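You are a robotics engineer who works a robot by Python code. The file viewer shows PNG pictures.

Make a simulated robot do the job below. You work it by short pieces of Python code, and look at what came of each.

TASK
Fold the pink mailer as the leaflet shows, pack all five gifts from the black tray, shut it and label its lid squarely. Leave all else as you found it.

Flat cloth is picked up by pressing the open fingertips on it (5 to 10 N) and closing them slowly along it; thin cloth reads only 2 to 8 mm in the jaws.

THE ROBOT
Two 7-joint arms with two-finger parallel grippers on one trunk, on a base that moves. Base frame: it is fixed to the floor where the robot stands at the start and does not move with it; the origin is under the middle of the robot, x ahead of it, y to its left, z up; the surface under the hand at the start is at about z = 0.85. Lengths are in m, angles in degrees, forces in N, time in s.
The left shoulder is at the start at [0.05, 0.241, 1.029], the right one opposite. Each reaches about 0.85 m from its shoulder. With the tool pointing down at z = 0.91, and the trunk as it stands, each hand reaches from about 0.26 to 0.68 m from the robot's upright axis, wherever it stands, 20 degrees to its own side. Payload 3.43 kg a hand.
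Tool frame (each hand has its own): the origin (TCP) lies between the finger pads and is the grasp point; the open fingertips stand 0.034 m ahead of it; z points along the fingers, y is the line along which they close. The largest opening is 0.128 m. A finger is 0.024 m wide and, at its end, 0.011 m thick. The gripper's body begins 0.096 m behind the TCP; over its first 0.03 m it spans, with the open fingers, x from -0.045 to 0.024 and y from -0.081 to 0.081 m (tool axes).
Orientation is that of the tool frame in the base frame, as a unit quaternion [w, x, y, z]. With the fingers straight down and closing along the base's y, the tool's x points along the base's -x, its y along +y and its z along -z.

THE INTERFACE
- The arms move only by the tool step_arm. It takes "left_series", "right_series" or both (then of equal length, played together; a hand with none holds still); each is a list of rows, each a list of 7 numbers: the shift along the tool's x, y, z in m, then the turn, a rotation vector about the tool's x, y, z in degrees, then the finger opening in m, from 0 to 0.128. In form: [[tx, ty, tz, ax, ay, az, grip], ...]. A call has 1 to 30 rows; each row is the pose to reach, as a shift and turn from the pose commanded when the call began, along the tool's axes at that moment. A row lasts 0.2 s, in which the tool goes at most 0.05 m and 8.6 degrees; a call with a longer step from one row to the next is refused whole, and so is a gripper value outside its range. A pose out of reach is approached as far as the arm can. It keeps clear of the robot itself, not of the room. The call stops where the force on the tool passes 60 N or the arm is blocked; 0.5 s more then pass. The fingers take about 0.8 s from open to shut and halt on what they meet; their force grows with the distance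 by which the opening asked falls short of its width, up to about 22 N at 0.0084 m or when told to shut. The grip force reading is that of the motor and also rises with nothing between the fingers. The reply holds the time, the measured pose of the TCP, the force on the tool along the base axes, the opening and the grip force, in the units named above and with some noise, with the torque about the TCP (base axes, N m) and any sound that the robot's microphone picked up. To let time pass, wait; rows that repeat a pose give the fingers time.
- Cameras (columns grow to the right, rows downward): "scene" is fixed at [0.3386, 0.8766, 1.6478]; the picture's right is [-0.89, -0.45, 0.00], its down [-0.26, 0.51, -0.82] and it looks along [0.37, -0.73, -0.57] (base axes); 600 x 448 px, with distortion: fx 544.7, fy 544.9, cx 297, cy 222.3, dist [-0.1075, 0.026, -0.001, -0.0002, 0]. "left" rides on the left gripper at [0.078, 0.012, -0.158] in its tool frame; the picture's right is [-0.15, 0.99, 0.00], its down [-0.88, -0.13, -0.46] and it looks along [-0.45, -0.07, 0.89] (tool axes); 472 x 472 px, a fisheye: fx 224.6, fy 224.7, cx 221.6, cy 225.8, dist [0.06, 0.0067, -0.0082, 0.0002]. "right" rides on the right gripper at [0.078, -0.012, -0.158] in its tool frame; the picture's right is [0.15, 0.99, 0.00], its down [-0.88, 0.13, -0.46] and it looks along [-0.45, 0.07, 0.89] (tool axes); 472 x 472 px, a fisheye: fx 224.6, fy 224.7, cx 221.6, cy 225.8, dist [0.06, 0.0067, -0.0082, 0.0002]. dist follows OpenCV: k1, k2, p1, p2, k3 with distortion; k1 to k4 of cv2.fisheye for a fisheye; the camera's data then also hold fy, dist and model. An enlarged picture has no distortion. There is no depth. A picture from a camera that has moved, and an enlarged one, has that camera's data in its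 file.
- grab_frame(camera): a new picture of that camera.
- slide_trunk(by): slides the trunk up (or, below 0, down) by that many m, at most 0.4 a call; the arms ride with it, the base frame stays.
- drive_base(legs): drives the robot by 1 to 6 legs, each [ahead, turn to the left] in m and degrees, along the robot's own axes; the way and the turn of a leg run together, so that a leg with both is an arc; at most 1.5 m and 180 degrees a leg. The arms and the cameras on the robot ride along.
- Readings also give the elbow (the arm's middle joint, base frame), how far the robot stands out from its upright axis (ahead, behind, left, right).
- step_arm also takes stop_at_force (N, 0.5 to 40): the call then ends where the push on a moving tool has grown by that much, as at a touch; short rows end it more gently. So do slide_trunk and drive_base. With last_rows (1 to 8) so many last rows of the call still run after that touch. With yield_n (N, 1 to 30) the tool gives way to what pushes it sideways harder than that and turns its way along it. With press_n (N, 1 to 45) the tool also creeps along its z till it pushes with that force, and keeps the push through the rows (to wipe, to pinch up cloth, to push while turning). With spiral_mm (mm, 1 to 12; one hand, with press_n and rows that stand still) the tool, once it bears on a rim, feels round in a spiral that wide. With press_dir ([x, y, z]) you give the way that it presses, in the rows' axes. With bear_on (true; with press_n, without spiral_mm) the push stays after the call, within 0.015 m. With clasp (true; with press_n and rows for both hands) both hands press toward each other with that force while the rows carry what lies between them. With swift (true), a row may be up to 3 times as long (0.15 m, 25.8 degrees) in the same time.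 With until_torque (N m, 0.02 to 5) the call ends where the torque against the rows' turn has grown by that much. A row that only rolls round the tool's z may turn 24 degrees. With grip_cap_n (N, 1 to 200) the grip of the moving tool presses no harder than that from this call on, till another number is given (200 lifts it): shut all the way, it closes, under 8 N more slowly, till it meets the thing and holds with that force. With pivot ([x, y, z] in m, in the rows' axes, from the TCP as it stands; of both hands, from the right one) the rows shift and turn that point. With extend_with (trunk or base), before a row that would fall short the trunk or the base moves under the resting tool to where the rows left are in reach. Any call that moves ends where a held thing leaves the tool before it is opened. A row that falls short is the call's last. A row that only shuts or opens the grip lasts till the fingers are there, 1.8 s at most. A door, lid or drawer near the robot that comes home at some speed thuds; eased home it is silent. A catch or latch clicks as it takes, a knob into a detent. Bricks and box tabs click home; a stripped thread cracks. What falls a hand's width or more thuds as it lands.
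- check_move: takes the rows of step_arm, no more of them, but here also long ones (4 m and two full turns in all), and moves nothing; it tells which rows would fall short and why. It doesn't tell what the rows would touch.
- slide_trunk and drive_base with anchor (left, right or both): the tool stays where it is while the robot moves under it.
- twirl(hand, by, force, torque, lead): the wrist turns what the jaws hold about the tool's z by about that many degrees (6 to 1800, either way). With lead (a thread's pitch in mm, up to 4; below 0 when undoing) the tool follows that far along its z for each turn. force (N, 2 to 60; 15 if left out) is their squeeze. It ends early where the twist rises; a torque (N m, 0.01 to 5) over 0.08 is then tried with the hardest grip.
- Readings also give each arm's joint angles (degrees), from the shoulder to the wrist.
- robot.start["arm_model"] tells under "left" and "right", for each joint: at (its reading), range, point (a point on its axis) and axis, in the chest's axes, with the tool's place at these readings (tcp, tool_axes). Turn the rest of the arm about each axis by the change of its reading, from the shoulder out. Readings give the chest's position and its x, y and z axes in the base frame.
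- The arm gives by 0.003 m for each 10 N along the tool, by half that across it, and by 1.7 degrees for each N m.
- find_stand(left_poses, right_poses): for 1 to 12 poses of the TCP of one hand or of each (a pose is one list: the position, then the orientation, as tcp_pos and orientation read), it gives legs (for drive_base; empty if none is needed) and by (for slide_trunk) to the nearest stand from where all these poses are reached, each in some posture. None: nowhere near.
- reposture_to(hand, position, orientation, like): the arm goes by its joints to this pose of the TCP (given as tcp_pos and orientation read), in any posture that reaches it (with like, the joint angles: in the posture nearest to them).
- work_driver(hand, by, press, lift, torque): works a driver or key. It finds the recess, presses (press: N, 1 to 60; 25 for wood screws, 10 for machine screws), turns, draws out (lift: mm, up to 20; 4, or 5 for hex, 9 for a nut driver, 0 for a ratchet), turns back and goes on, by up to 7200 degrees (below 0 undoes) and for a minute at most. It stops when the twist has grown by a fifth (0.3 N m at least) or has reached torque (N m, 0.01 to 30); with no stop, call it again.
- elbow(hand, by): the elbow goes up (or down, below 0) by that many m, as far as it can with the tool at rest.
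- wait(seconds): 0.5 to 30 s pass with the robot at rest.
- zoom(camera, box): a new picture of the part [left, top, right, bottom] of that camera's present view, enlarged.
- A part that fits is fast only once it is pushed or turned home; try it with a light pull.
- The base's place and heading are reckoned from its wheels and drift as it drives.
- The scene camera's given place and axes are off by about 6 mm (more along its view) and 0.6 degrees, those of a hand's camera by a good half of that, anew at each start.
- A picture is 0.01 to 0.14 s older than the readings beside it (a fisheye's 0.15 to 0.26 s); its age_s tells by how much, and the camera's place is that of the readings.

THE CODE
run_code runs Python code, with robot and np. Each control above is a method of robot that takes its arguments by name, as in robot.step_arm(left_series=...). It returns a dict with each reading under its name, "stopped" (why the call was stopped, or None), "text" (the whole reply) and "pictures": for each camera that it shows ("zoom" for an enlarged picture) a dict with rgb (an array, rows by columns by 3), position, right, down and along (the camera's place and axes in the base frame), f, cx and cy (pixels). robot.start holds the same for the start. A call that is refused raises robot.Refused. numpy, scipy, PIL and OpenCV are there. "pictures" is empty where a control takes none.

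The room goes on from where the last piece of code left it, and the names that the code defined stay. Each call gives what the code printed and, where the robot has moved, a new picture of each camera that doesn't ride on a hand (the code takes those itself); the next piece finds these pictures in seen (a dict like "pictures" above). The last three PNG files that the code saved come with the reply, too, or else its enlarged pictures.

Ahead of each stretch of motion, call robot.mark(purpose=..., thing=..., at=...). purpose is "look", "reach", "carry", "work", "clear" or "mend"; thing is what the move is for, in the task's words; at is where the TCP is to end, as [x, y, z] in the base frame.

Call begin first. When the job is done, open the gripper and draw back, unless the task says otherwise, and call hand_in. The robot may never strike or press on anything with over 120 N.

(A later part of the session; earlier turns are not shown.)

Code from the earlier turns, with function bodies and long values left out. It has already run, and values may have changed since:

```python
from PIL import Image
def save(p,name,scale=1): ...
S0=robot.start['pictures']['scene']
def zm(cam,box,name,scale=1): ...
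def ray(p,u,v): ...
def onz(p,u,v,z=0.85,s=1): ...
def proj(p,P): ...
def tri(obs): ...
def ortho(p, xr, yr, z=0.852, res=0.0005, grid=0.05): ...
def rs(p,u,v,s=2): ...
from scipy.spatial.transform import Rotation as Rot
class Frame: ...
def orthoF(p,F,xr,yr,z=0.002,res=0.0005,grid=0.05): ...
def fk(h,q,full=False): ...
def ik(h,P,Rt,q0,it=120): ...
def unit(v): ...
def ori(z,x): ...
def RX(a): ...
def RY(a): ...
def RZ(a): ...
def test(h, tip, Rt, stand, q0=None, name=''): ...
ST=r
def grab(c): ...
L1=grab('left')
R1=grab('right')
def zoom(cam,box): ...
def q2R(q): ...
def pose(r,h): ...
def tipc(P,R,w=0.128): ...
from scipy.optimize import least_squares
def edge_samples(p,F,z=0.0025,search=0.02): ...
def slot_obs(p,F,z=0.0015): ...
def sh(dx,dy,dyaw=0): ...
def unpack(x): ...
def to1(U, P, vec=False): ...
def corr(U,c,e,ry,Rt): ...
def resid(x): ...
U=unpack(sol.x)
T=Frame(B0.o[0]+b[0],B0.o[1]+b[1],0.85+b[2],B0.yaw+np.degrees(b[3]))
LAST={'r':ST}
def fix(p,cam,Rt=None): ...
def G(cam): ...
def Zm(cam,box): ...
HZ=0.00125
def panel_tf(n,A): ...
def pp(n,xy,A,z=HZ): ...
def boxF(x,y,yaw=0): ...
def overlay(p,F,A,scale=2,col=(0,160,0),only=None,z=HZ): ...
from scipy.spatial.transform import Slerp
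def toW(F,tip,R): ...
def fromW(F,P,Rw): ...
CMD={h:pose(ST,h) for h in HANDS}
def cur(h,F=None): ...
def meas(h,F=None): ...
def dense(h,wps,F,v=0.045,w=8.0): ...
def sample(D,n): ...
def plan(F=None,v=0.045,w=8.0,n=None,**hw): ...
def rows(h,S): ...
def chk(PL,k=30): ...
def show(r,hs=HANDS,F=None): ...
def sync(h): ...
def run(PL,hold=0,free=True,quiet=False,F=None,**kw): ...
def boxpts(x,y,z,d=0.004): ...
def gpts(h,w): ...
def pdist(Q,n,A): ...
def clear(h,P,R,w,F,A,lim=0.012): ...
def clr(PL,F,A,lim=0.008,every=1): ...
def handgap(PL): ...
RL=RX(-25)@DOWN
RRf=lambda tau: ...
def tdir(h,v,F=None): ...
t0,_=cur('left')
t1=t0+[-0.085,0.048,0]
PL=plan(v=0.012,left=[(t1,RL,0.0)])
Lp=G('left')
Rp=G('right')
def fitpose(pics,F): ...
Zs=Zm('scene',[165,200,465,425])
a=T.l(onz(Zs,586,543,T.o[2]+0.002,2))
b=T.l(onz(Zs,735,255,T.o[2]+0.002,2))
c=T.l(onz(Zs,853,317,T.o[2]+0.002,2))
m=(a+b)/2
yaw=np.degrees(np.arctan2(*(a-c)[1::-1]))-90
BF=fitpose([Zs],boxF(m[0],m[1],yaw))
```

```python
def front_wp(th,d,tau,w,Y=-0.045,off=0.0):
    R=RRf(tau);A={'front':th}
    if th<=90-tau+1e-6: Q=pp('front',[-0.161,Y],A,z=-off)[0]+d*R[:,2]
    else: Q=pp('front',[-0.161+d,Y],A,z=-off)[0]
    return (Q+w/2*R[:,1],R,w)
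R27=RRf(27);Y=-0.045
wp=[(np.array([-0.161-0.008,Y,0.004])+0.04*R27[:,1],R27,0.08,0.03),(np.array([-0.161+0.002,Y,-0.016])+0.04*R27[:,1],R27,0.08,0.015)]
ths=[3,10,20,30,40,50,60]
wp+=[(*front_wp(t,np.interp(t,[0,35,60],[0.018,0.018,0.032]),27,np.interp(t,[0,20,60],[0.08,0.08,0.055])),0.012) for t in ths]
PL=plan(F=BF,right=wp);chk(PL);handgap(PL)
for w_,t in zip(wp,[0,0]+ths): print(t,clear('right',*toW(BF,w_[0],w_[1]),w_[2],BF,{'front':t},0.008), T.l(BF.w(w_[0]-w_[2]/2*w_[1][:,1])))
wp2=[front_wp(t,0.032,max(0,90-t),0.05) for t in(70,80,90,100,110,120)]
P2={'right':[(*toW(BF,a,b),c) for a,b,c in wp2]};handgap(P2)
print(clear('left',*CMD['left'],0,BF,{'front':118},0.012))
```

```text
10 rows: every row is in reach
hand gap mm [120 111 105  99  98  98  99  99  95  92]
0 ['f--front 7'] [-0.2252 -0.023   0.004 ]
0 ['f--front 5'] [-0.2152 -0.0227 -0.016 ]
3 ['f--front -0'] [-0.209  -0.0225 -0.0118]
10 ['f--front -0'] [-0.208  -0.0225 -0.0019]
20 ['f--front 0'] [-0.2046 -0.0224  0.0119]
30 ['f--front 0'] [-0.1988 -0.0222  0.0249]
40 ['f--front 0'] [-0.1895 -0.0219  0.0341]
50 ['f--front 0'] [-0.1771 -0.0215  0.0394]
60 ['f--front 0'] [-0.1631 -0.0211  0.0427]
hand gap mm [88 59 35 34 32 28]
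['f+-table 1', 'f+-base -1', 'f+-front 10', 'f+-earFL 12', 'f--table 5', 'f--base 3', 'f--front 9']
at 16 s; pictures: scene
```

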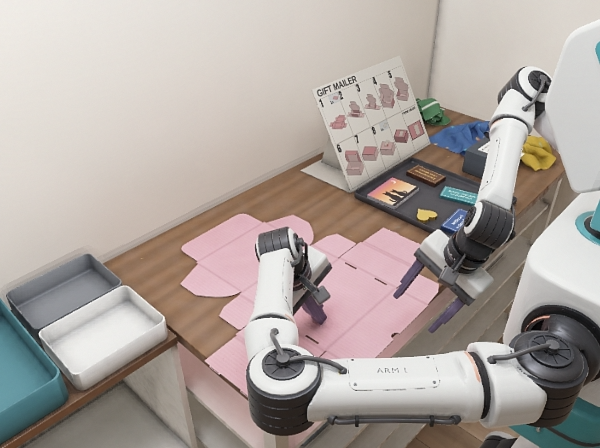

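```python
Y=-0.055
wp=[(np.array([-0.161-0.008,Y,0.004])+0.04*R27[:,1],R27,0.08,0.025),(np.array([-0.161+0.002,Y,-0.016])+0.04*R27[:,1],R27,0.08,0.012)]
wp+=[(*front_wp(t,np.interp(t,[0,35,60],[0.018,0.018,0.032]),27,np.interp(t,[0,20,60],[0.08,0.08,0.055]),Y),0.009) for t in ths]
PL=plan(F=BF,right=wp)
robot.mark(purpose='work',thing='pink mailer: front wall',at=PL['right'][-1][0].tolist())
r=run(PL,F=BF)
def look(A,F=None,box=[165,200,465,425],cams=('left','right'),only=None):
    global Lp,Rp,Zs
    F=F or BF
    if 'left' in cams: Lp=G('left');Image.fromarray(overlay(Lp,F,A,only=only)).save('l.png')
    if 'right' in cams: Rp=G('right');Image.fromarray(overlay(Rp,F,A,only=only)).save('r.png')
    if box: Zs=Zm('scene',box);Image.fromarray(overlay(Zs,F,A,only=only)).save('s.png')
look({'front':60})
```

```text
left tip [-0.0184  0.0665  0.004 ] err mm [ 0.9  1.  -1.2] 0.6deg F [3.2 0.3 5.7] w 0.0002 gf 17.3 q [  89   49  -93   96  -73   68 -137]
right tip [-0.0849 -0.0547  0.0539] err mm [-2.6  0.3 -1.3] 0.6deg F [-3.2 -2.1 -1.4] w 0.0563 gf 2.1 q [ 120    7 -111  114  -96   70   16]
t 19.2 stopped: None ["right joints allow a turn about the tool's z of: [160.0, -180.0]"]
at 19 s; pictures: scene, l.png, r.png, s.png
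```

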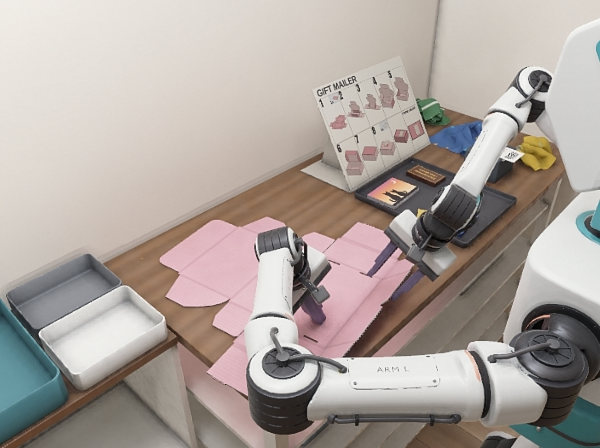

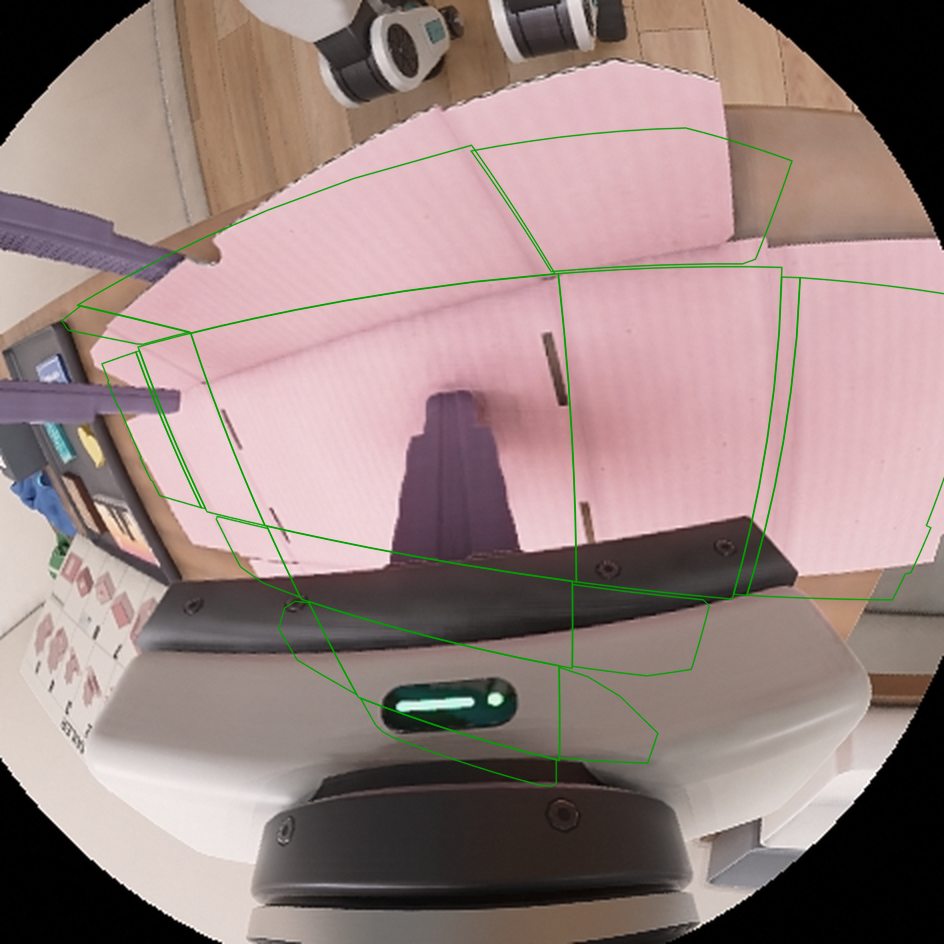

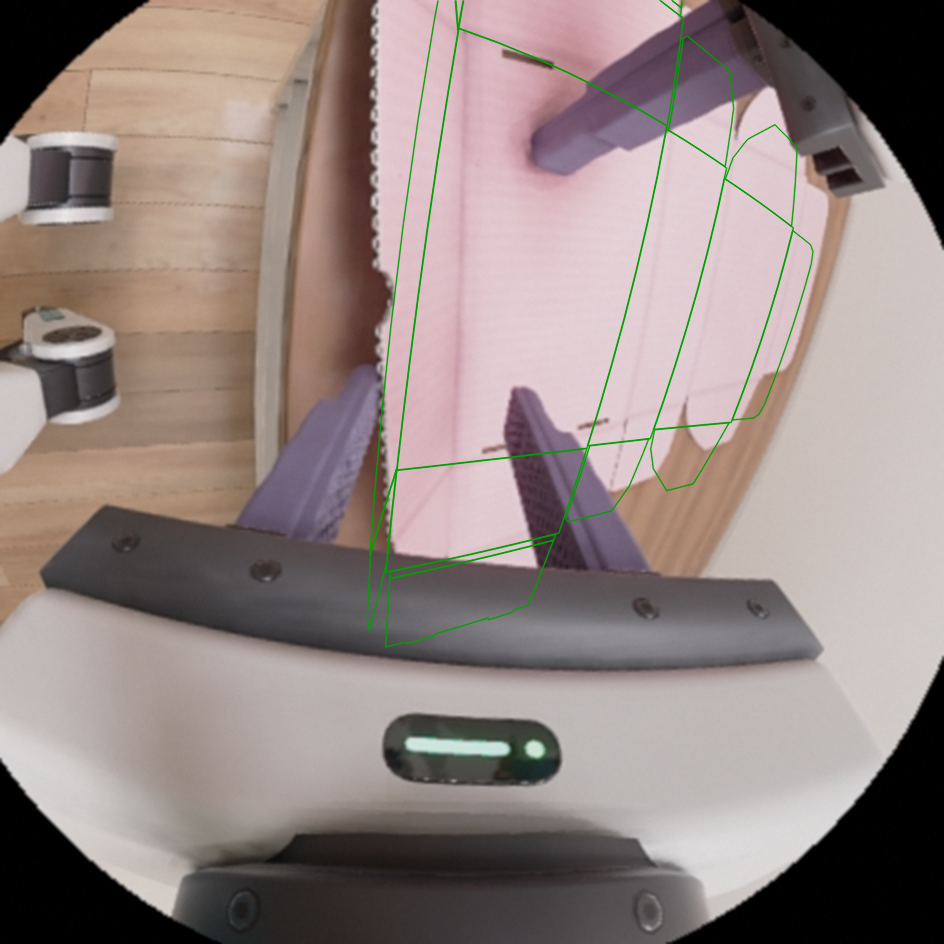

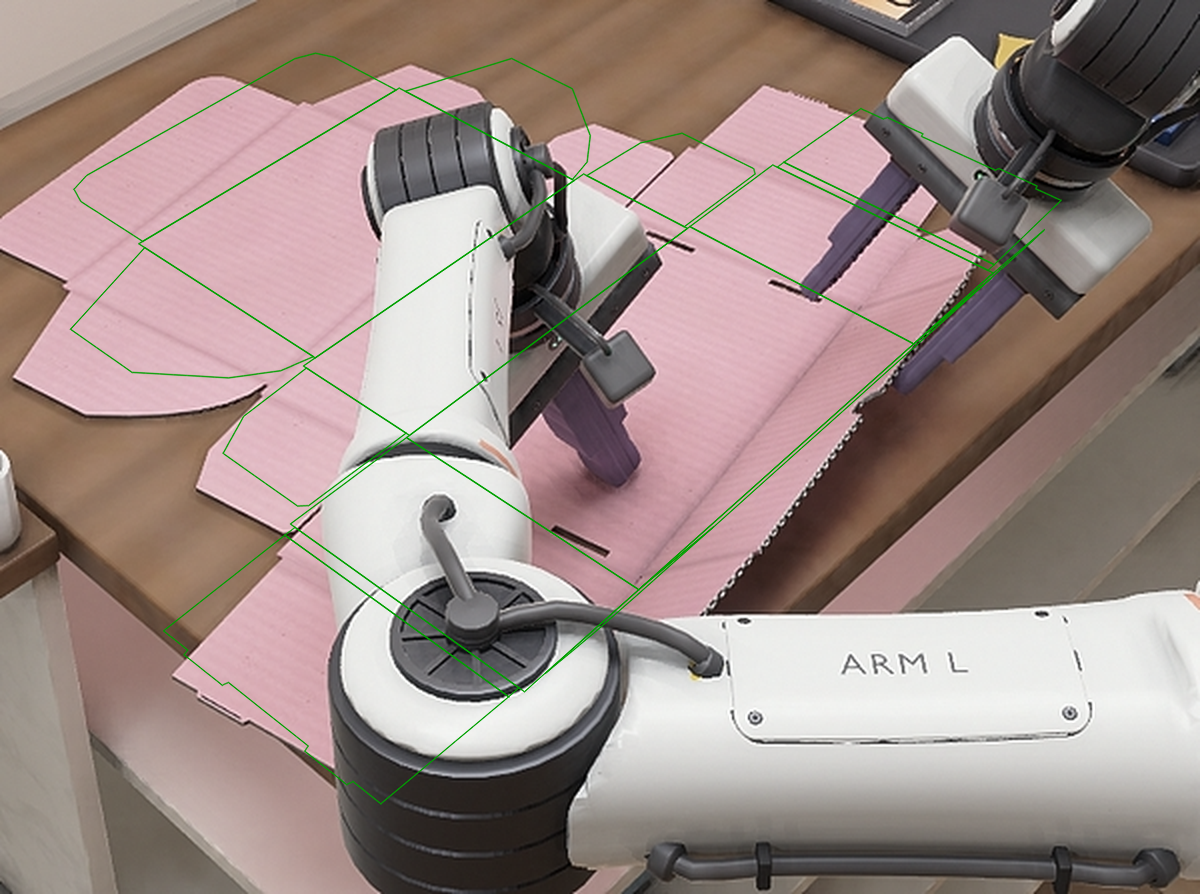

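```python
r=robot.wait(seconds=1.0);LAST['r']=r;show(r);print(r['right_torque'],r['left_torque'])
a=T.l(onz(Zs,580,540,T.o[2]+0.002,2));b=T.l(onz(Zs,670,241,T.o[2]+0.002,2));c=T.l(onz(Zs,793,290,T.o[2]+0.002,2))
m=(a+b)/2;yaw=np.degrees(np.arctan2(*(a-c)[1::-1]))-90
BF=fitpose([Zs],boxF(m[0],m[1],yaw))
def fitang(p,F,A,n,obs,s=2):
    """obs: list of (flat xy, pixel); fits the angle of panel n"""
    def res(x):
        A2={**A,n:x[0]};return np.concatenate([(proj(p,F.w(pp(pn,xy,A2)))[0]+0.5)*s-0.5-uv for pn,xy,uv in obs])
    so=least_squares(res,[A.get(n,45.)]);print(n,round(so.x[0],1),np.round(so.fun,1));return so.x[0]
fitang(Lp,BF,{'front':45},'front',[('front',(-0.161,0.12),(436,105))])
fitang(Zs,BF,{'front':45},'front',[('front',(-0.161,0.01),(857,410))])
print(meas('left',BF),meas('right',BF))
look({'front':42})
```

```text
left tip [-0.0781  0.093   0.0041] err mm [ 0.9  1.  -1.1] 0.6deg F [2.7 0.4 6.3] w 0.0002 gf 17.3 q [  89   49  -93   96  -73   69 -137]
right tip [-0.1407 -0.0303  0.0538] err mm [-2.4  0.1 -1.4] 0.6deg F [-4.4 -3.2 -1.7] w 0.0563 gf 2.2 q [ 120    7 -111  114  -96   70   16]
t 20.2 stopped: None []
[0.0, 0.1, 0.06] [-0.01, -0.12, 0.04]
[(46, 0)] rms 0.4 pose [-0.0377  0.0357  0.    ] 10.22
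front 40.6 [0.7 0.2]
front 44.1 [ 1.2 -0.9]
(array([-0.0296,  0.0635,  0.0041]), array([[-0.9842,  0.1643, -0.0661],
       [ 0.1769,  0.8913, -0.4174],
       [-0.0097, -0.4225, -0.9063]])) (array([-0.1131, -0.0467,  0.0538]), array([[ 0.1479,  0.8855,  0.4404],
       [ 0.989 , -0.1302, -0.0702],
       [-0.0048,  0.4459, -0.8951]]))
at 20 s; pictures: scene, l.png, r.png, s.png
```

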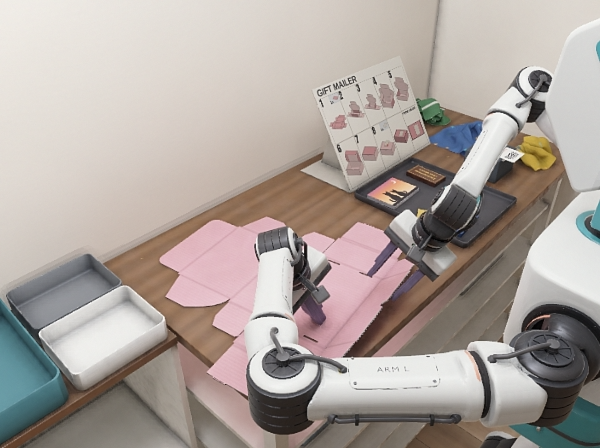

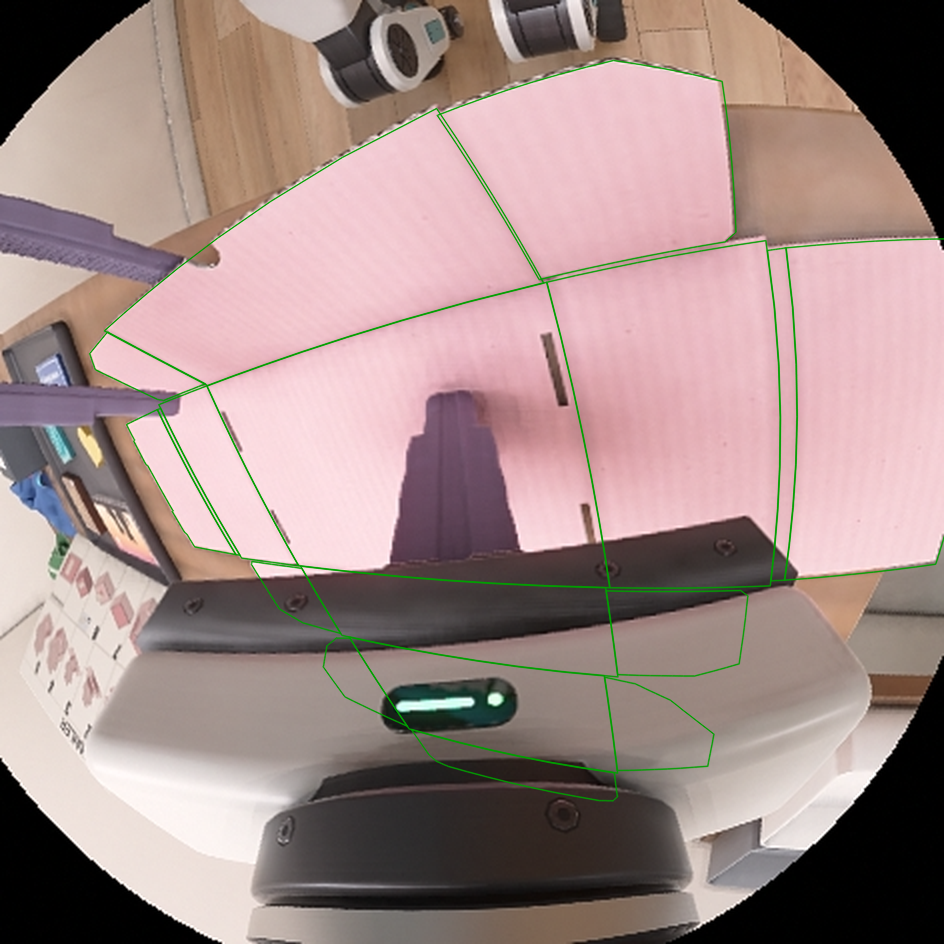

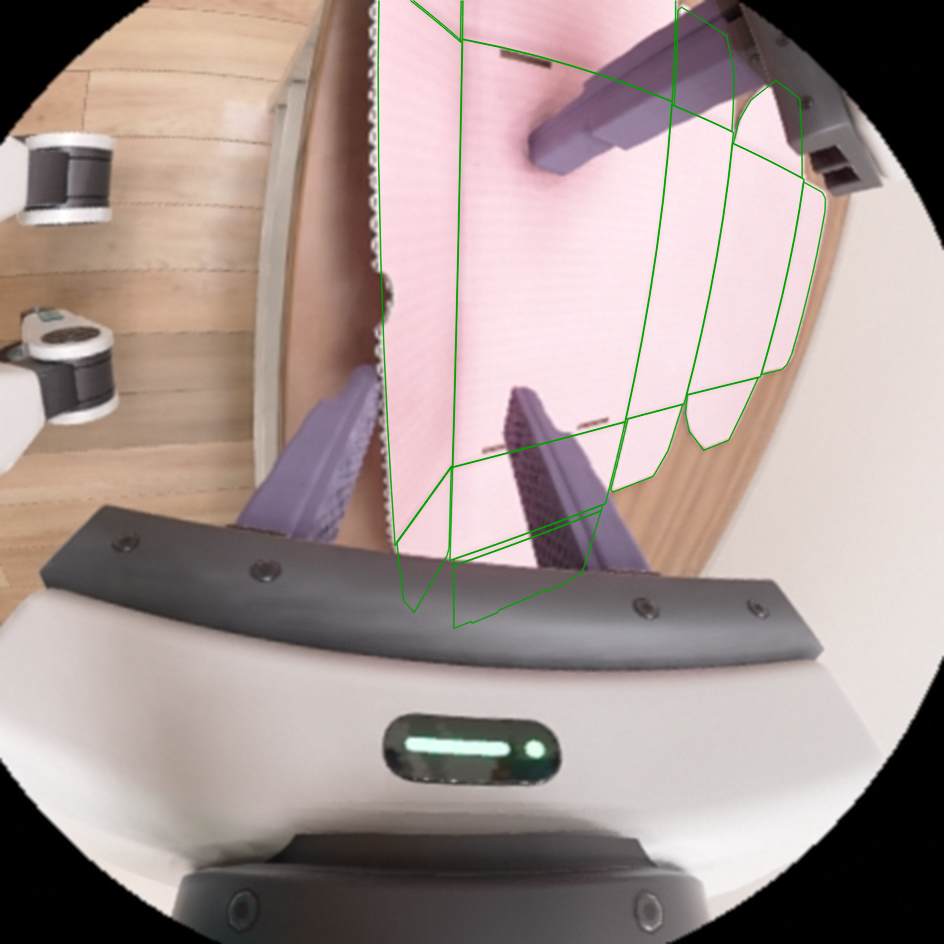

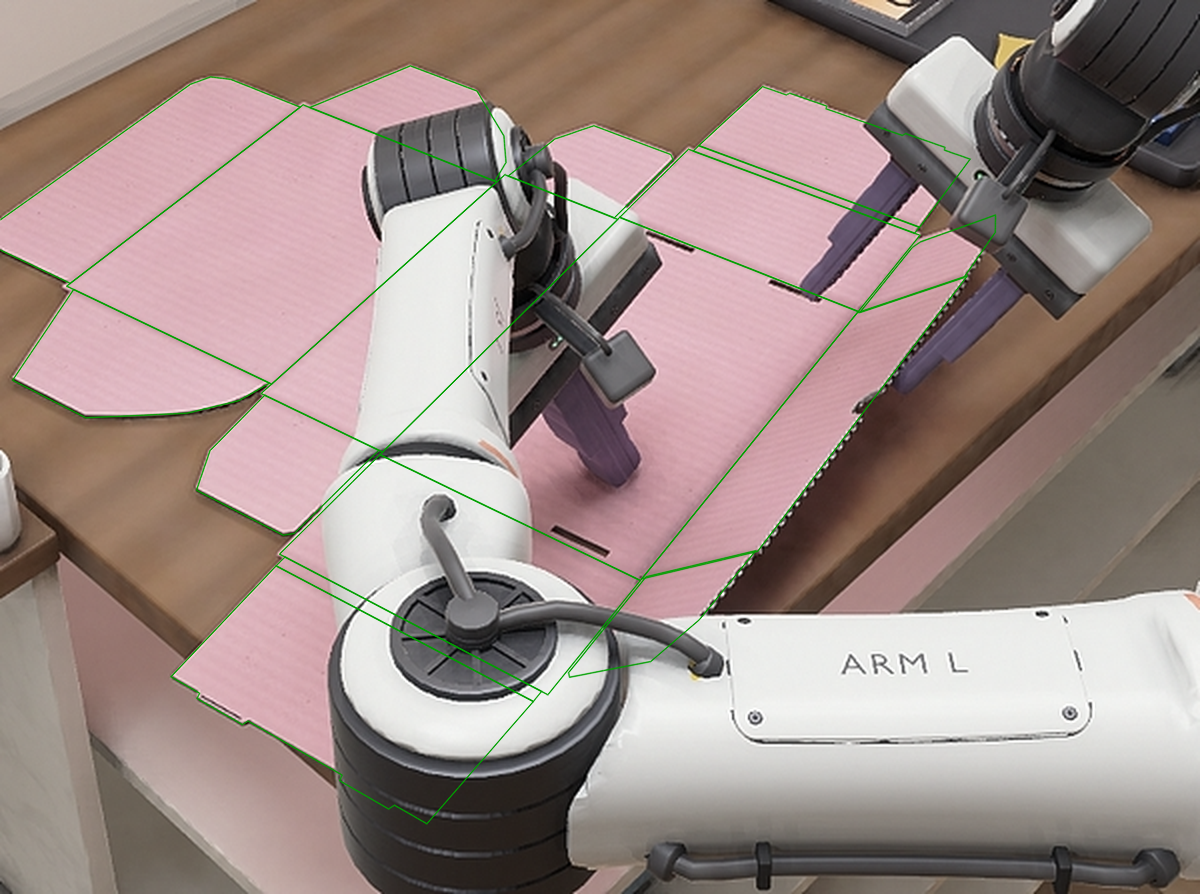

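```python
sync('left')
robot.mark(purpose='work',thing='pink mailer: front wall',at=toW(BF,*front_wp(48,0.046,42,0.0025,-0.045)[:2])[0].tolist())
r=run({'left':[(*CMD['left'],0.0)]*3},press_n=20,press_dir=tdir('left',[0,0,-1]),bear_on=True,F=BF)
Y=-0.045
wp=[(*front_wp(43,0.017,36,0.05,Y),0.01),(*front_wp(46,0.028,42,0.035,Y),0.008),(*front_wp(48,0.046,42,0.018,Y),0.008)]
a,b,_=front_wp(48,0.046,42,0.0025,Y);wp.append((a,b,0.0,0.005))
PL=plan(F=BF,right=wp,w=6);chk(PL);handgap(PL)
r=run(PL,hold=2,F=BF,free=False)
look({'front':48})
```

```text
left tip [-0.0288  0.0643  0.0033] err mm [ 0.1 -0.1  0. ] 0.3deg F [ 1.8  2.1 18.7] w 0.0002 gf 17.6 q [  89   49  -93   96  -73   68 -137]
right tip [-0.1131 -0.0467  0.0539] err mm [-2.4  0.5 -1.3] 0.4deg F [-2.6 -1.4 -2.1] w 0.0561 gf 1.4 q [ 120    7 -111  114  -96   70   16]
t 20.9 stopped: None ["left joints allow a turn about the tool's z of: [30.0, -330.0]"]
8 rows: every row is in reach
hand gap mm [105 106 110 111 109 106 106 107]
left tip [-0.0284  0.0642  0.0027] err mm [ 0.6 -0.3 -0.6] 0.5deg F [ 4.7  1.8 19.1] w 0.0002 gf 17.3 q [  89   49  -93   96  -74   68 -137]
right tip [-0.1042 -0.0453  0.0309] err mm [-0.9 -0.3  3.2] 0.9deg F [-5.9 -3.5  4.5] w 0.0026 gf 22.1 q [ 118    3 -119  126 -125   70   33]
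t 23.0 stopped: None ["right joints allow a turn about the tool's z of: [190.0, -110.0]"]
at 23 s; pictures: scene, l.png, r.png, s.png
```

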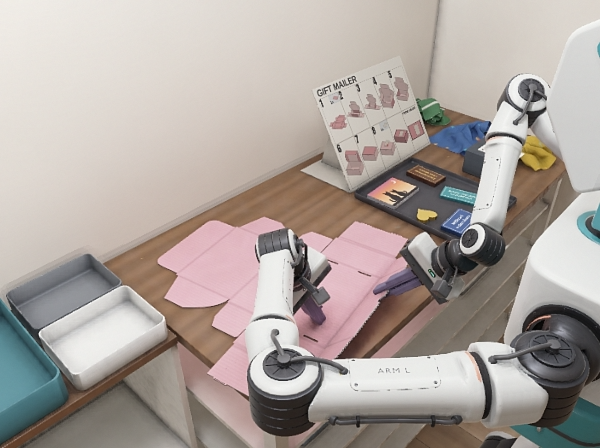

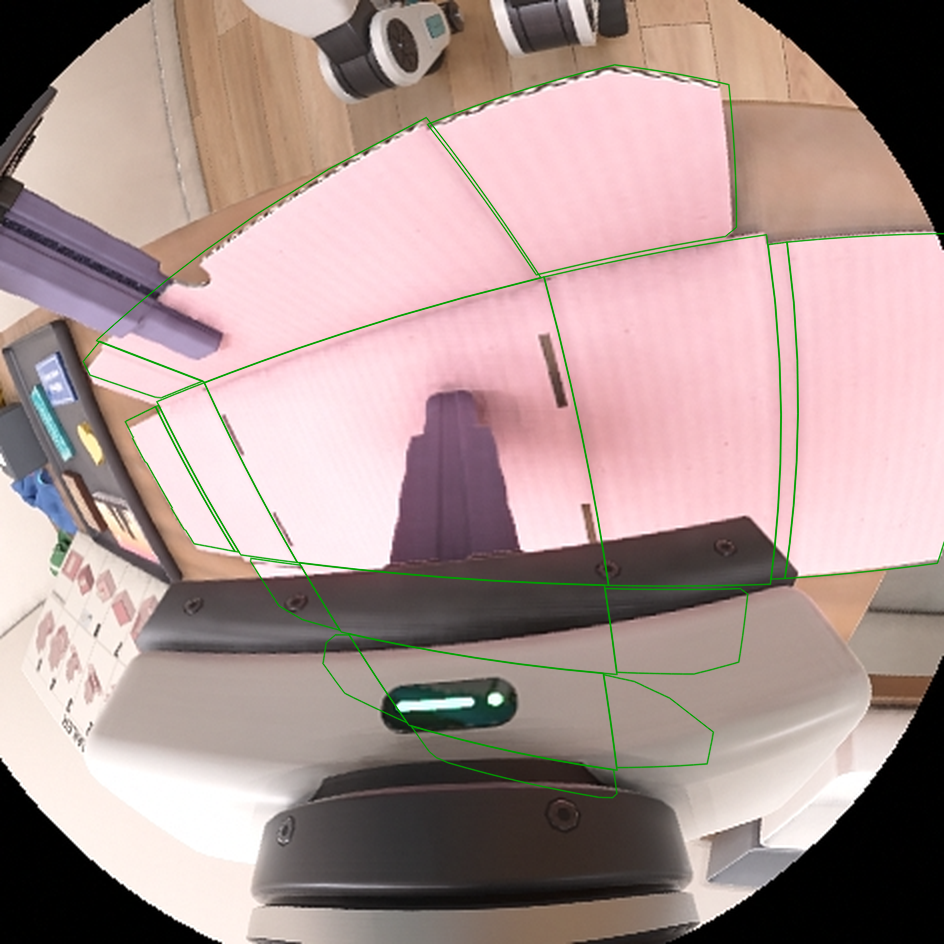

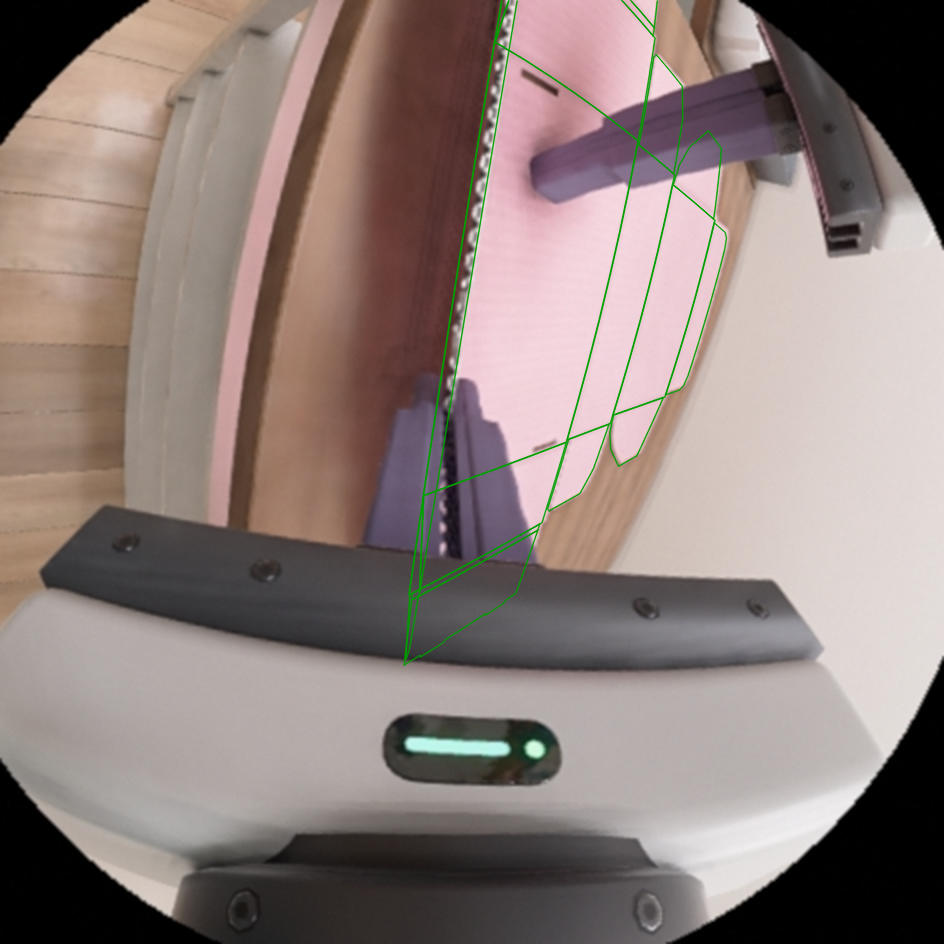

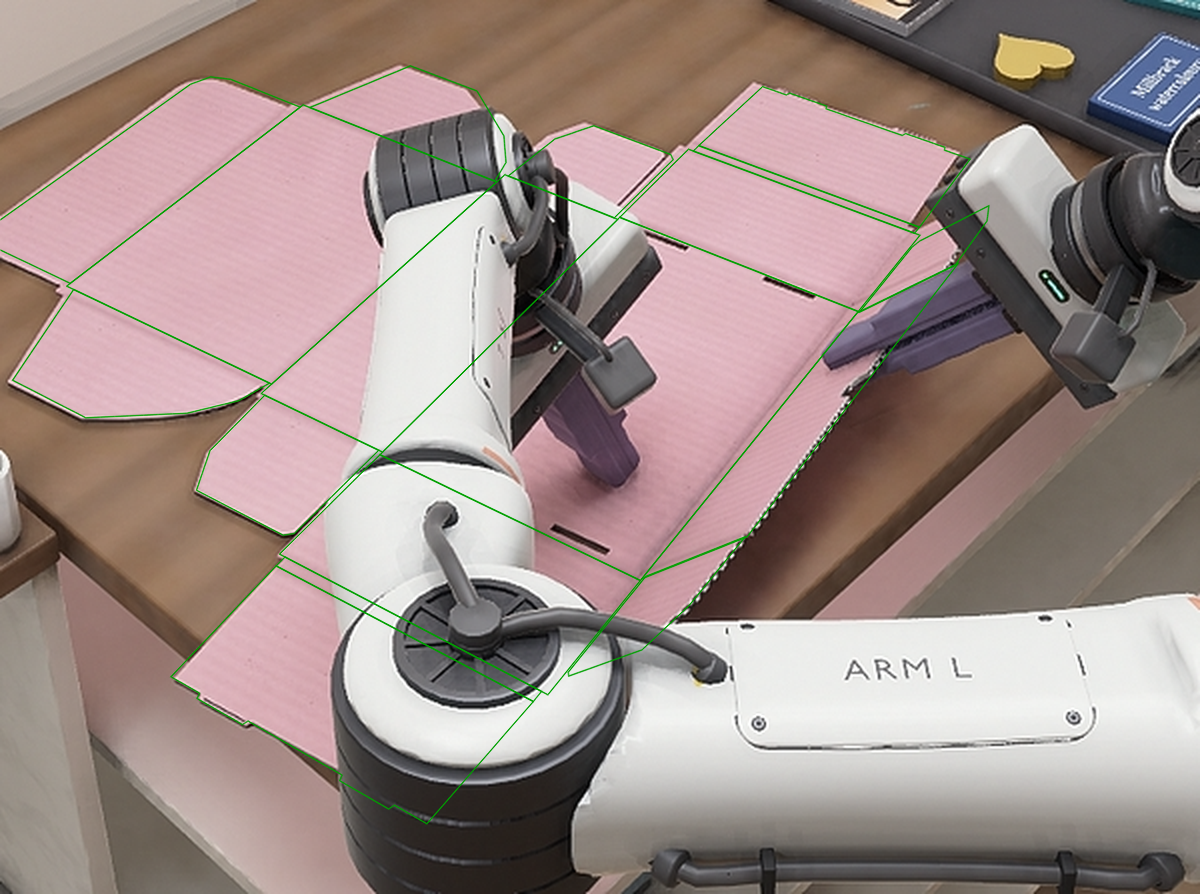

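```python
L1f=fix(L1,'left',pose(ST,'left')[1]);S0f=fix(S0,'scene')
for z in(-0.2,-0.15,-0.1,-0.05,0,0.03): print(z,'edge',T.l(onz(L1f,760,412,T.o[2]+z,2))[0].round(3),T.l(onz(S0f,120,372,T.o[2]+z))[0].round(3),'rim',T.l(onz(L1f,720,428,T.o[2]+z,2))[0].round(3),T.l(onz(S0f,120,350,T.o[2]+z))[0].round(3))
t,R=meas('right',BF);sH=(t[2]-HZ)/-R[2,2];hin=t+sH*R[:,2];print(sH,hin,R)
BF=Frame(*BF.w([hin[0]+0.0795,0.0005,0]),BF.yaw+0.5);YH=hin[1]
def pinch_front(F,th,dz=0.0003):
    R=RRf(90-th);tip=np.array([-0.0795,YH,HZ+dz])-sH*R[:,2]
    return T.l(F.w(tip)),T.R.T@F.R@R,0.0
def lerpF(F1,F2,u): return Frame(*(F1.o+(F2.o-F1.o)*u),F1.yaw+(F2.yaw-F1.yaw)*u)
BF2=boxF(-0.088,0.06,10)
def inT(F,tip,R,*a): return (T.l(F.w(tip)),T.R.T@F.R@R,*a)
RLh=lambda inc,yaw=0: RZ(yaw)@ori([0,-np.cos(np.radians(inc)),-np.sin(np.radians(inc))],[0,0,1])
tl,Rl=cur('left')
wl=[(tl+[0.005,0.02,0.05],Rl,0.0),inT(BF2,[0.12,0.21,0.10],Slerp([0,1],Rot.from_matrix([RZ(-10)@Rl,RLh(8)]))(0.6).as_matrix(),0.0),inT(BF2,[0.16,0.235,0.075],RLh(8),0.0)]
wr=[pinch_front(BF,49),pinch_front(BF,54)]+[pinch_front(lerpF(BF,BF2,u),54+36*u) for u in(0.25,0.5,0.75,1)]+[pinch_front(BF2,a) for a in(100,110,120)]
PL=plan(left=wl,right=wr,w=5.5);chk(PL);handgap(PL)
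for a in(125,130): chk(plan(right=wr+[pinch_front(BF2,a)]))
chk(plan(left=wl+[inT(BF2,[0.16,0.08,0.075],RLh(8),0.0)]))
```

```text
-0.2 edge 0.198 0.274 rim 0.219 0.334
-0.15 edge 0.172 0.23 rim 0.191 0.287
-0.1 edge 0.146 0.186 rim 0.164 0.24
-0.05 edge 0.121 0.142 rim 0.137 0.193
0 edge 0.095 0.098 rim 0.11 0.146
0.03 edge 0.08 0.072 rim 0.094 0.118
0.04041239460165672 [-0.0767 -0.0453  0.0013] [[-0.0037  0.733   0.6802]
 [ 1.      0.0045  0.0005]
 [-0.0027  0.6802 -0.7331]]
22 rows: left hand would fall short: row 13, 14, 15, 16, 17, 18, 19, 20, 21, 22 (row 13: joint 6 at its end (1 is at the shoulder); short by 0.014 m and 4.0 degrees; no clear posture reaches the last pose from here; it does with the base 0.1 m ahead and 0.0 to the left and the trunk moved by -0.15; it does with the tool turned by [0.0, -4.0, 30.0] degrees about the base axes; with extend_with the robot looks for a place from which the rows are in reach)
right hand would fall short: row 22 (row 22: the arm would meet the robot's body; short by 0.003 m and 2.0 degrees; no clear posture reaches the last pose from here; it does with the base 0.1 m ahead and 0.0 to the left; it does with the tool turned by [8.0, -11.0, -5.0] degrees about the base axes; with extend_with the robot looks for a place from which the rows are in reach)
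hand gap mm [120 135 149 162 176 190 204 214 220 227 234 242 251 251 247 243 240 236 233 230 228 226]
10 rows: right hand would fall short: row 10 (row 10: the arm would meet the robot's body; short by 0.009 m and 7.0 degrees; no clear posture reaches the last pose from here; it does with the base 0.1 m ahead and 0.0 to the left; it does with the tool turned by [15.0, -23.0, -12.0] degrees about the base axes; with extend_with the robot looks for a place from which the rows are in reach)
11 rows: right hand would fall short: row 10, 11 (row 10: the arm would meet the robot's body; short by 0.006 m and 4.0 degrees; no clear posture reaches the last pose from here; it does with the base 0.1 m ahead and 0.0 to the left; it does with the tool turned by [14.0, -23.0, -14.0] degrees about the base axes; with extend_with the robot looks for a place from which the rows are in reach)
19 rows: left hand would fall short: row 9, 10, 11, 12, 13, 14, 15, 16, 17, 18, 19 (row 9: joint 6 at its end (1 is at the shoulder); short by 0.009 m and 3.0 degrees; another posture of the arm reaches the last pose; with extend_with the robot looks for a place from which the rows are in reach)
at 23 s; pictures: scene
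```

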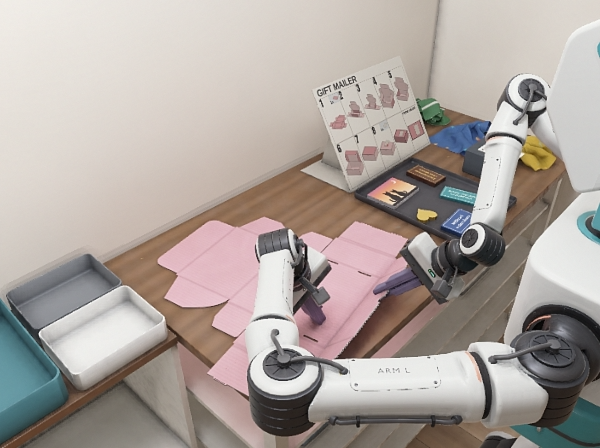

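```python
R1f=fix(R1,'right',pose(ST,'right')[1])
for a,b in(((240,162),(485,111)),((375,127),(628,143))):
    P,e=tri([rs(L1f,*a),rs(R1f,*b)]);print('knee',T.l(P),np.round(e,3))
def chk2(PL,name=''):
    N=len(next(iter(PL.values())));idx=np.unique(np.linspace(0,N-1,min(N,30)).round().astype(int))
    r=robot.check_move(**{h+'_series':rows(h,[S[i] for i in idx]) for h,S in PL.items()});print(name,N,[x.split('; no clear')[0].split('; with ext')[0][:230] for x in r['text'].split('\n')])
for x,y,yaw in[(-0.088,0.0,10),(-0.088,-0.01,15),(-0.1,-0.01,10),(-0.08,-0.01,20)]:
    F2=boxF(x,y,yaw);print(x,y,yaw)
    wr=[pinch_front(BF,49),pinch_front(BF,54)]+[pinch_front(lerpF(BF,F2,u),54+36*u) for u in(0.25,0.5,0.75,1)]+[pinch_front(F2,a) for a in(100,110,120)]
    chk2(plan(right=wr),'120');chk2(plan(right=wr+[pinch_front(F2,128)]),'128');chk2(plan(right=wr+[pinch_front(F2,60)]),'back to 60')
    wl=[(tl+[0.005,0.02,0.05],Rl,0.0),inT(F2,[0.10,0.2,0.10],RLh(35,10),0.0),inT(F2,[0.15,0.215,0.078],RLh(8,12),0.0),inT(F2,[0.16,0.08,0.075],RLh(8),0.0)]
    chk2(plan(left=wl),'left')
```

```text
knee [-0.3621 -0.1725 -0.3767] [0. 0.]
knee [-0.3639  0.0822 -0.3832] [0.001 0.001]
-0.088 0.0 10
120 10 ['every row is in reach']
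128 11 ['every row is in reach']
back to 60 17 ['every row is in reach']
left 22 ['every row is in reach']
-0.088 -0.01 15
120 10 ['every row is in reach']
128 11 ['every row is in reach']
back to 60 17 ['every row is in reach']
left 22 ['every row is in reach']
-0.1 -0.01 10
120 10 ['every row is in reach']
128 11 ['every row is in reach']
back to 60 17 ['every row is in reach']
left 22 ['every row is in reach']
-0.08 -0.01 20
120 10 ['every row is in reach']
128 11 ["right hand would fall short: row 11 (row 11: the arm would meet the robot's body; short by 0.006 m and 5.0 degrees"]
back to 60 17 ['every row is in reach']
left 23 ['every row is in reach']
at 23 s; pictures: scene
```

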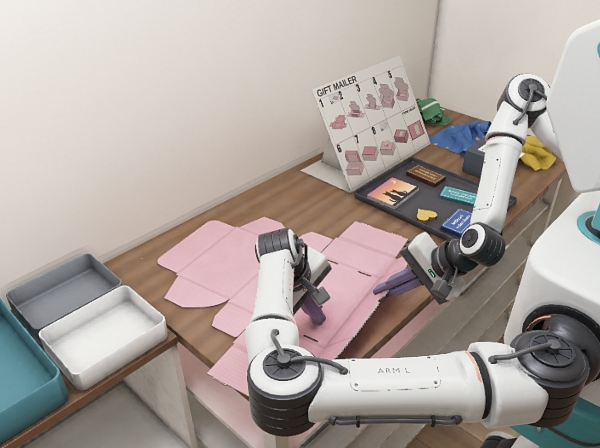

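```python
F2=boxF(-0.092,0.003,10)
wl=[(tl+[0.005,0.02,0.05],Rl,0.0,0.02),inT(F2,[0.10,0.2,0.10],RLh(35,10),0.0),inT(F2,[0.15,0.22,0.08],RLh(8,12),0.0)]
wr=[(*pinch_front(BF,49),0.002),(*pinch_front(BF,52),0.002)]+[pinch_front(lerpF(BF,F2,u),52+38*u) for u in(0.25,0.5,0.75,1)]+[pinch_front(F2,a) for a in(100,110,120)]
PL=plan(left=wl,right=wr,w=5.5);chk2(PL);handgap(PL)
robot.mark(purpose='work',thing='pink mailer: front wall',at=PL['right'][-1][0].tolist())
r=run(PL,hold=3,F=F2,free=False);BF=F2
def crease(r,h,F,hinge,axis):
    P,_=pose(r,h);Fo=np.array(r[h+'_force']);M=np.array(r[h+'_torque'])+np.cross(P-F.w(hinge),Fo);return round(float(M@(F.R@np.array(axis,float))),3)
print('moment',crease(r,'right',BF,[-0.0795,0,0],[0,1,0]))
look({'front':120},box=[200,210,470,425])
```

```text
28 ['every row is in reach']
hand gap mm [112 119 128 133 138 143 148 155 165 174 183 191 195 197 200 204 207 211 215 214 209 204 199 200 201 203 204 206]
   left is 13.6 mm from its aim
left tip [0.1479 0.2191 0.079 ] err mm [-2.1 -0.9 -1. ] 0.4deg F [0.8 0.2 0.1] w 0.0002 gf 17.5 q [  67   62  -83   59   -5   70 -105]
right tip [-0.0581 -0.0457  0.0373] err mm [ 1.2 -0.4  0.8] 0.3deg F [0.  0.6 1.6] w 0.0026 gf 22.4 q [  98   -5 -107   47  -53  106  -49]
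t 30.4 stopped: None ["left joints allow a turn about the tool's z of: [70.0, -290.0]", "right joints allow a turn about the tool's z of: [230.0, -120.0]"]
moment -0.152
at 30 s; pictures: scene, l.png, r.png, s.png
```

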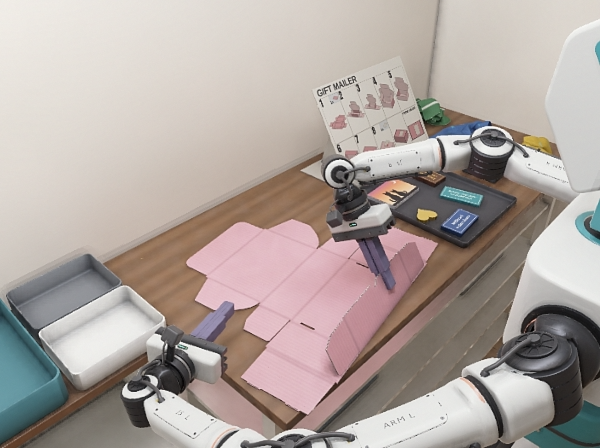

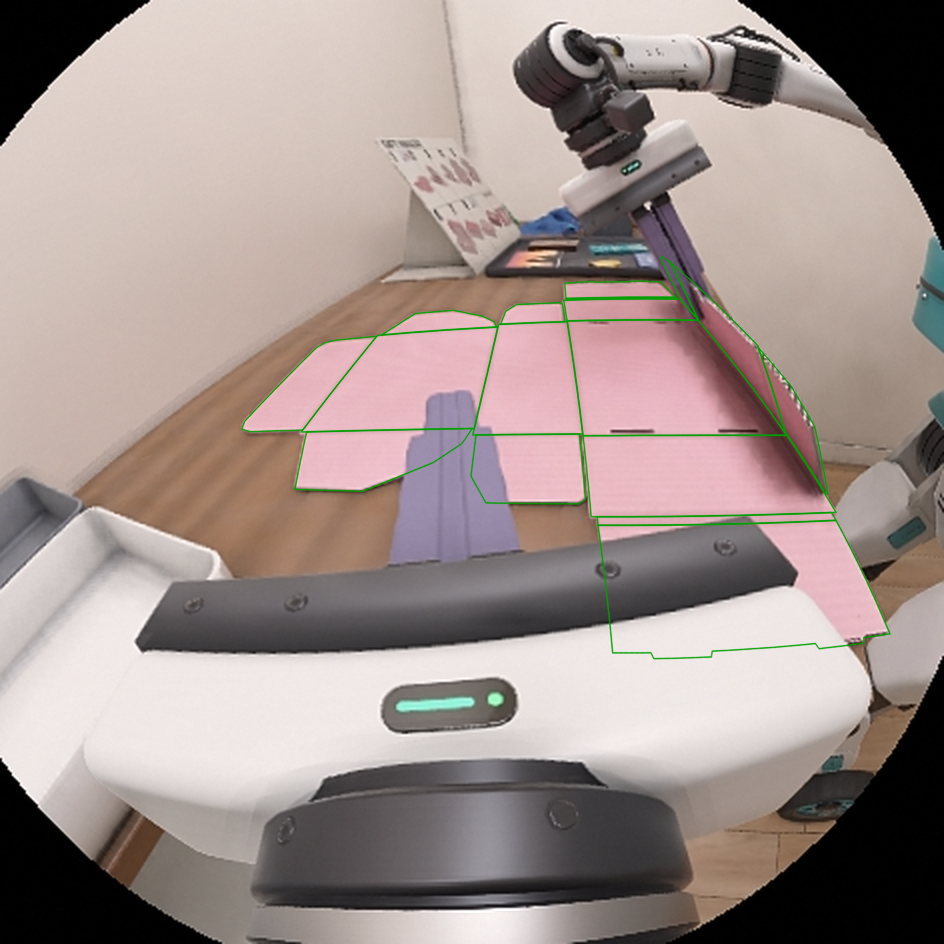

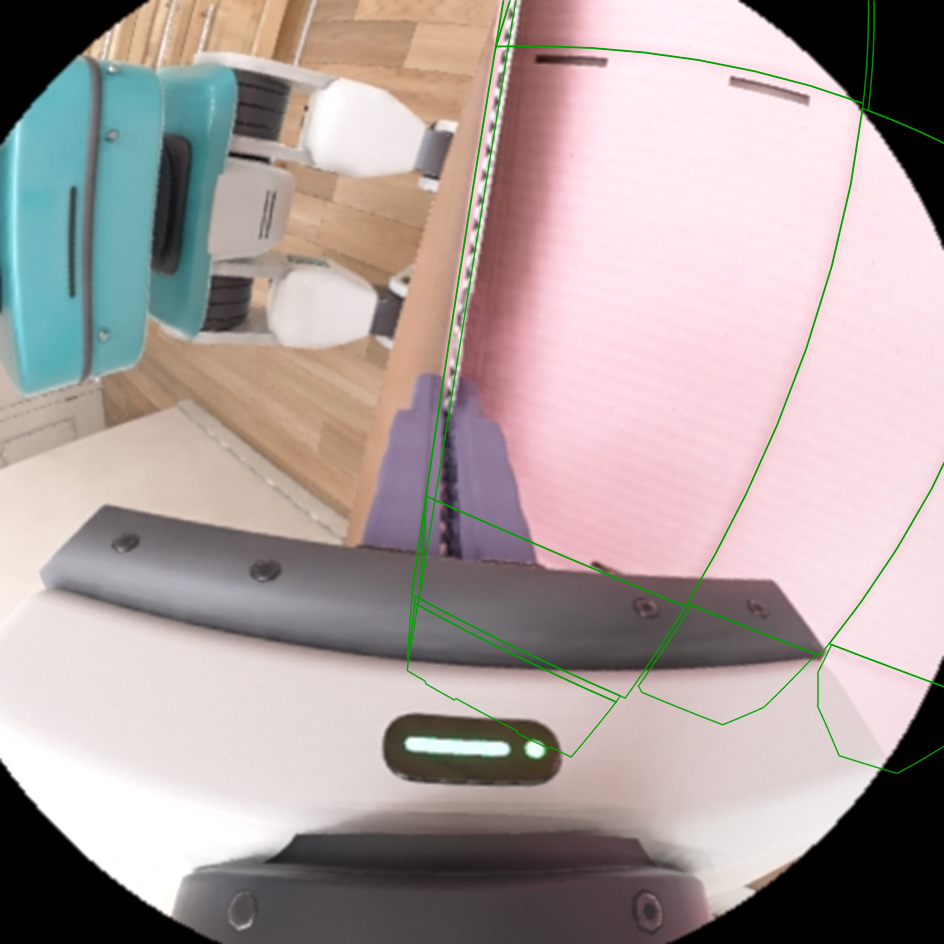

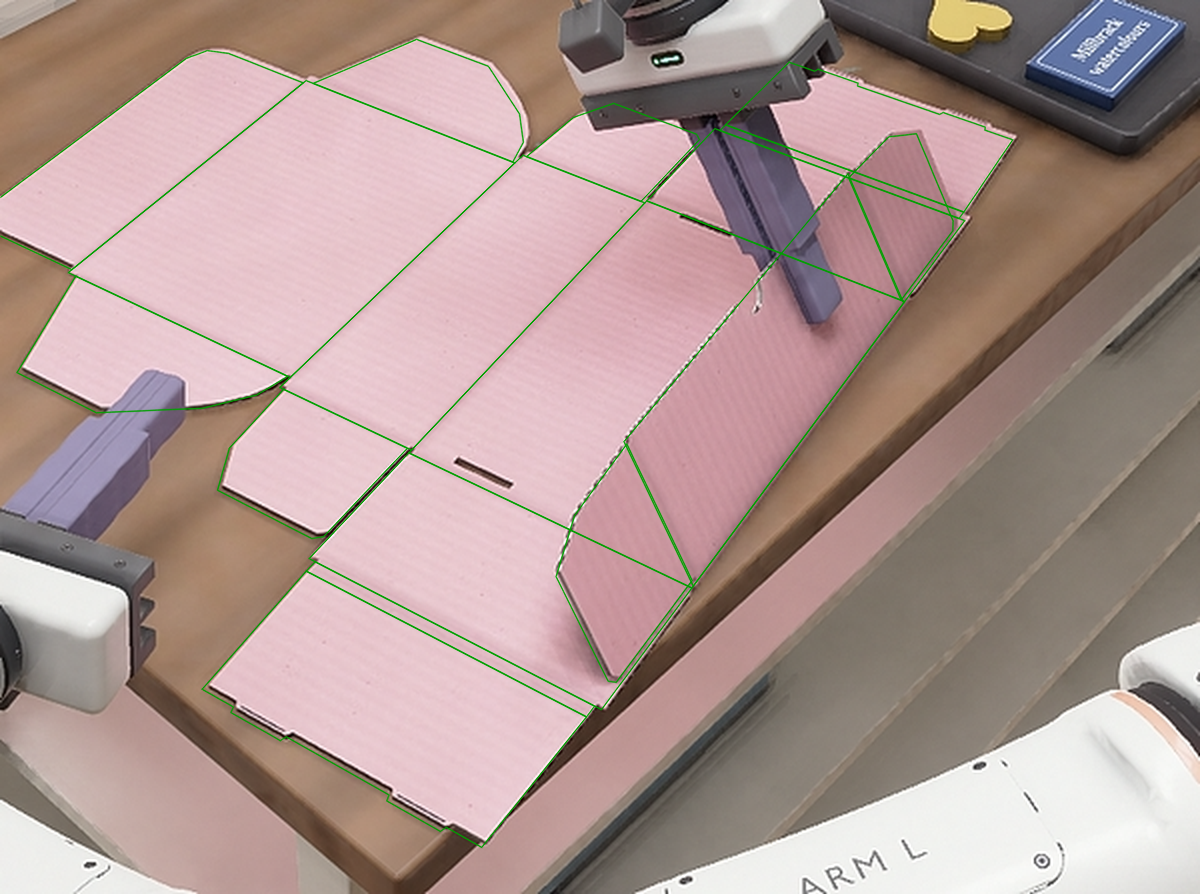

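```python
def rd(h,hinge,axis,s=2.0):
    r=robot.wait(seconds=s);LAST['r']=r;print(' F',np.round(BF.R.T@np.array(r[h+'_force']),2),'M',np.round(BF.R.T@np.array(r[h+'_torque']),3),'crease',crease(r,h,BF,hinge,axis));return r
rd('right',[-0.0795,0,0],[0,1,0])
robot.mark(purpose='work',thing='pink mailer: front wall',at=toW(T,*pinch_front(BF,100)[:2])[0].tolist())
r=run(plan(right=[pinch_front(BF,a) for a in(110,100)],w=5),F=BF,free=False,quiet=True)
rd('right',[-0.0795,0,0],[0,1,0])
look({'front':100},box=[200,210,470,425],cams=('left',))
```

```text
F [0.11 0.92 2.1 ] M [-0.086 -0.139 -0.02 ] crease -0.213
 F [ 0.02 -0.2   0.5 ] M [-0.07  -0.098 -0.03 ] crease -0.102
at 36 s; pictures: scene, l.png, s.png
```

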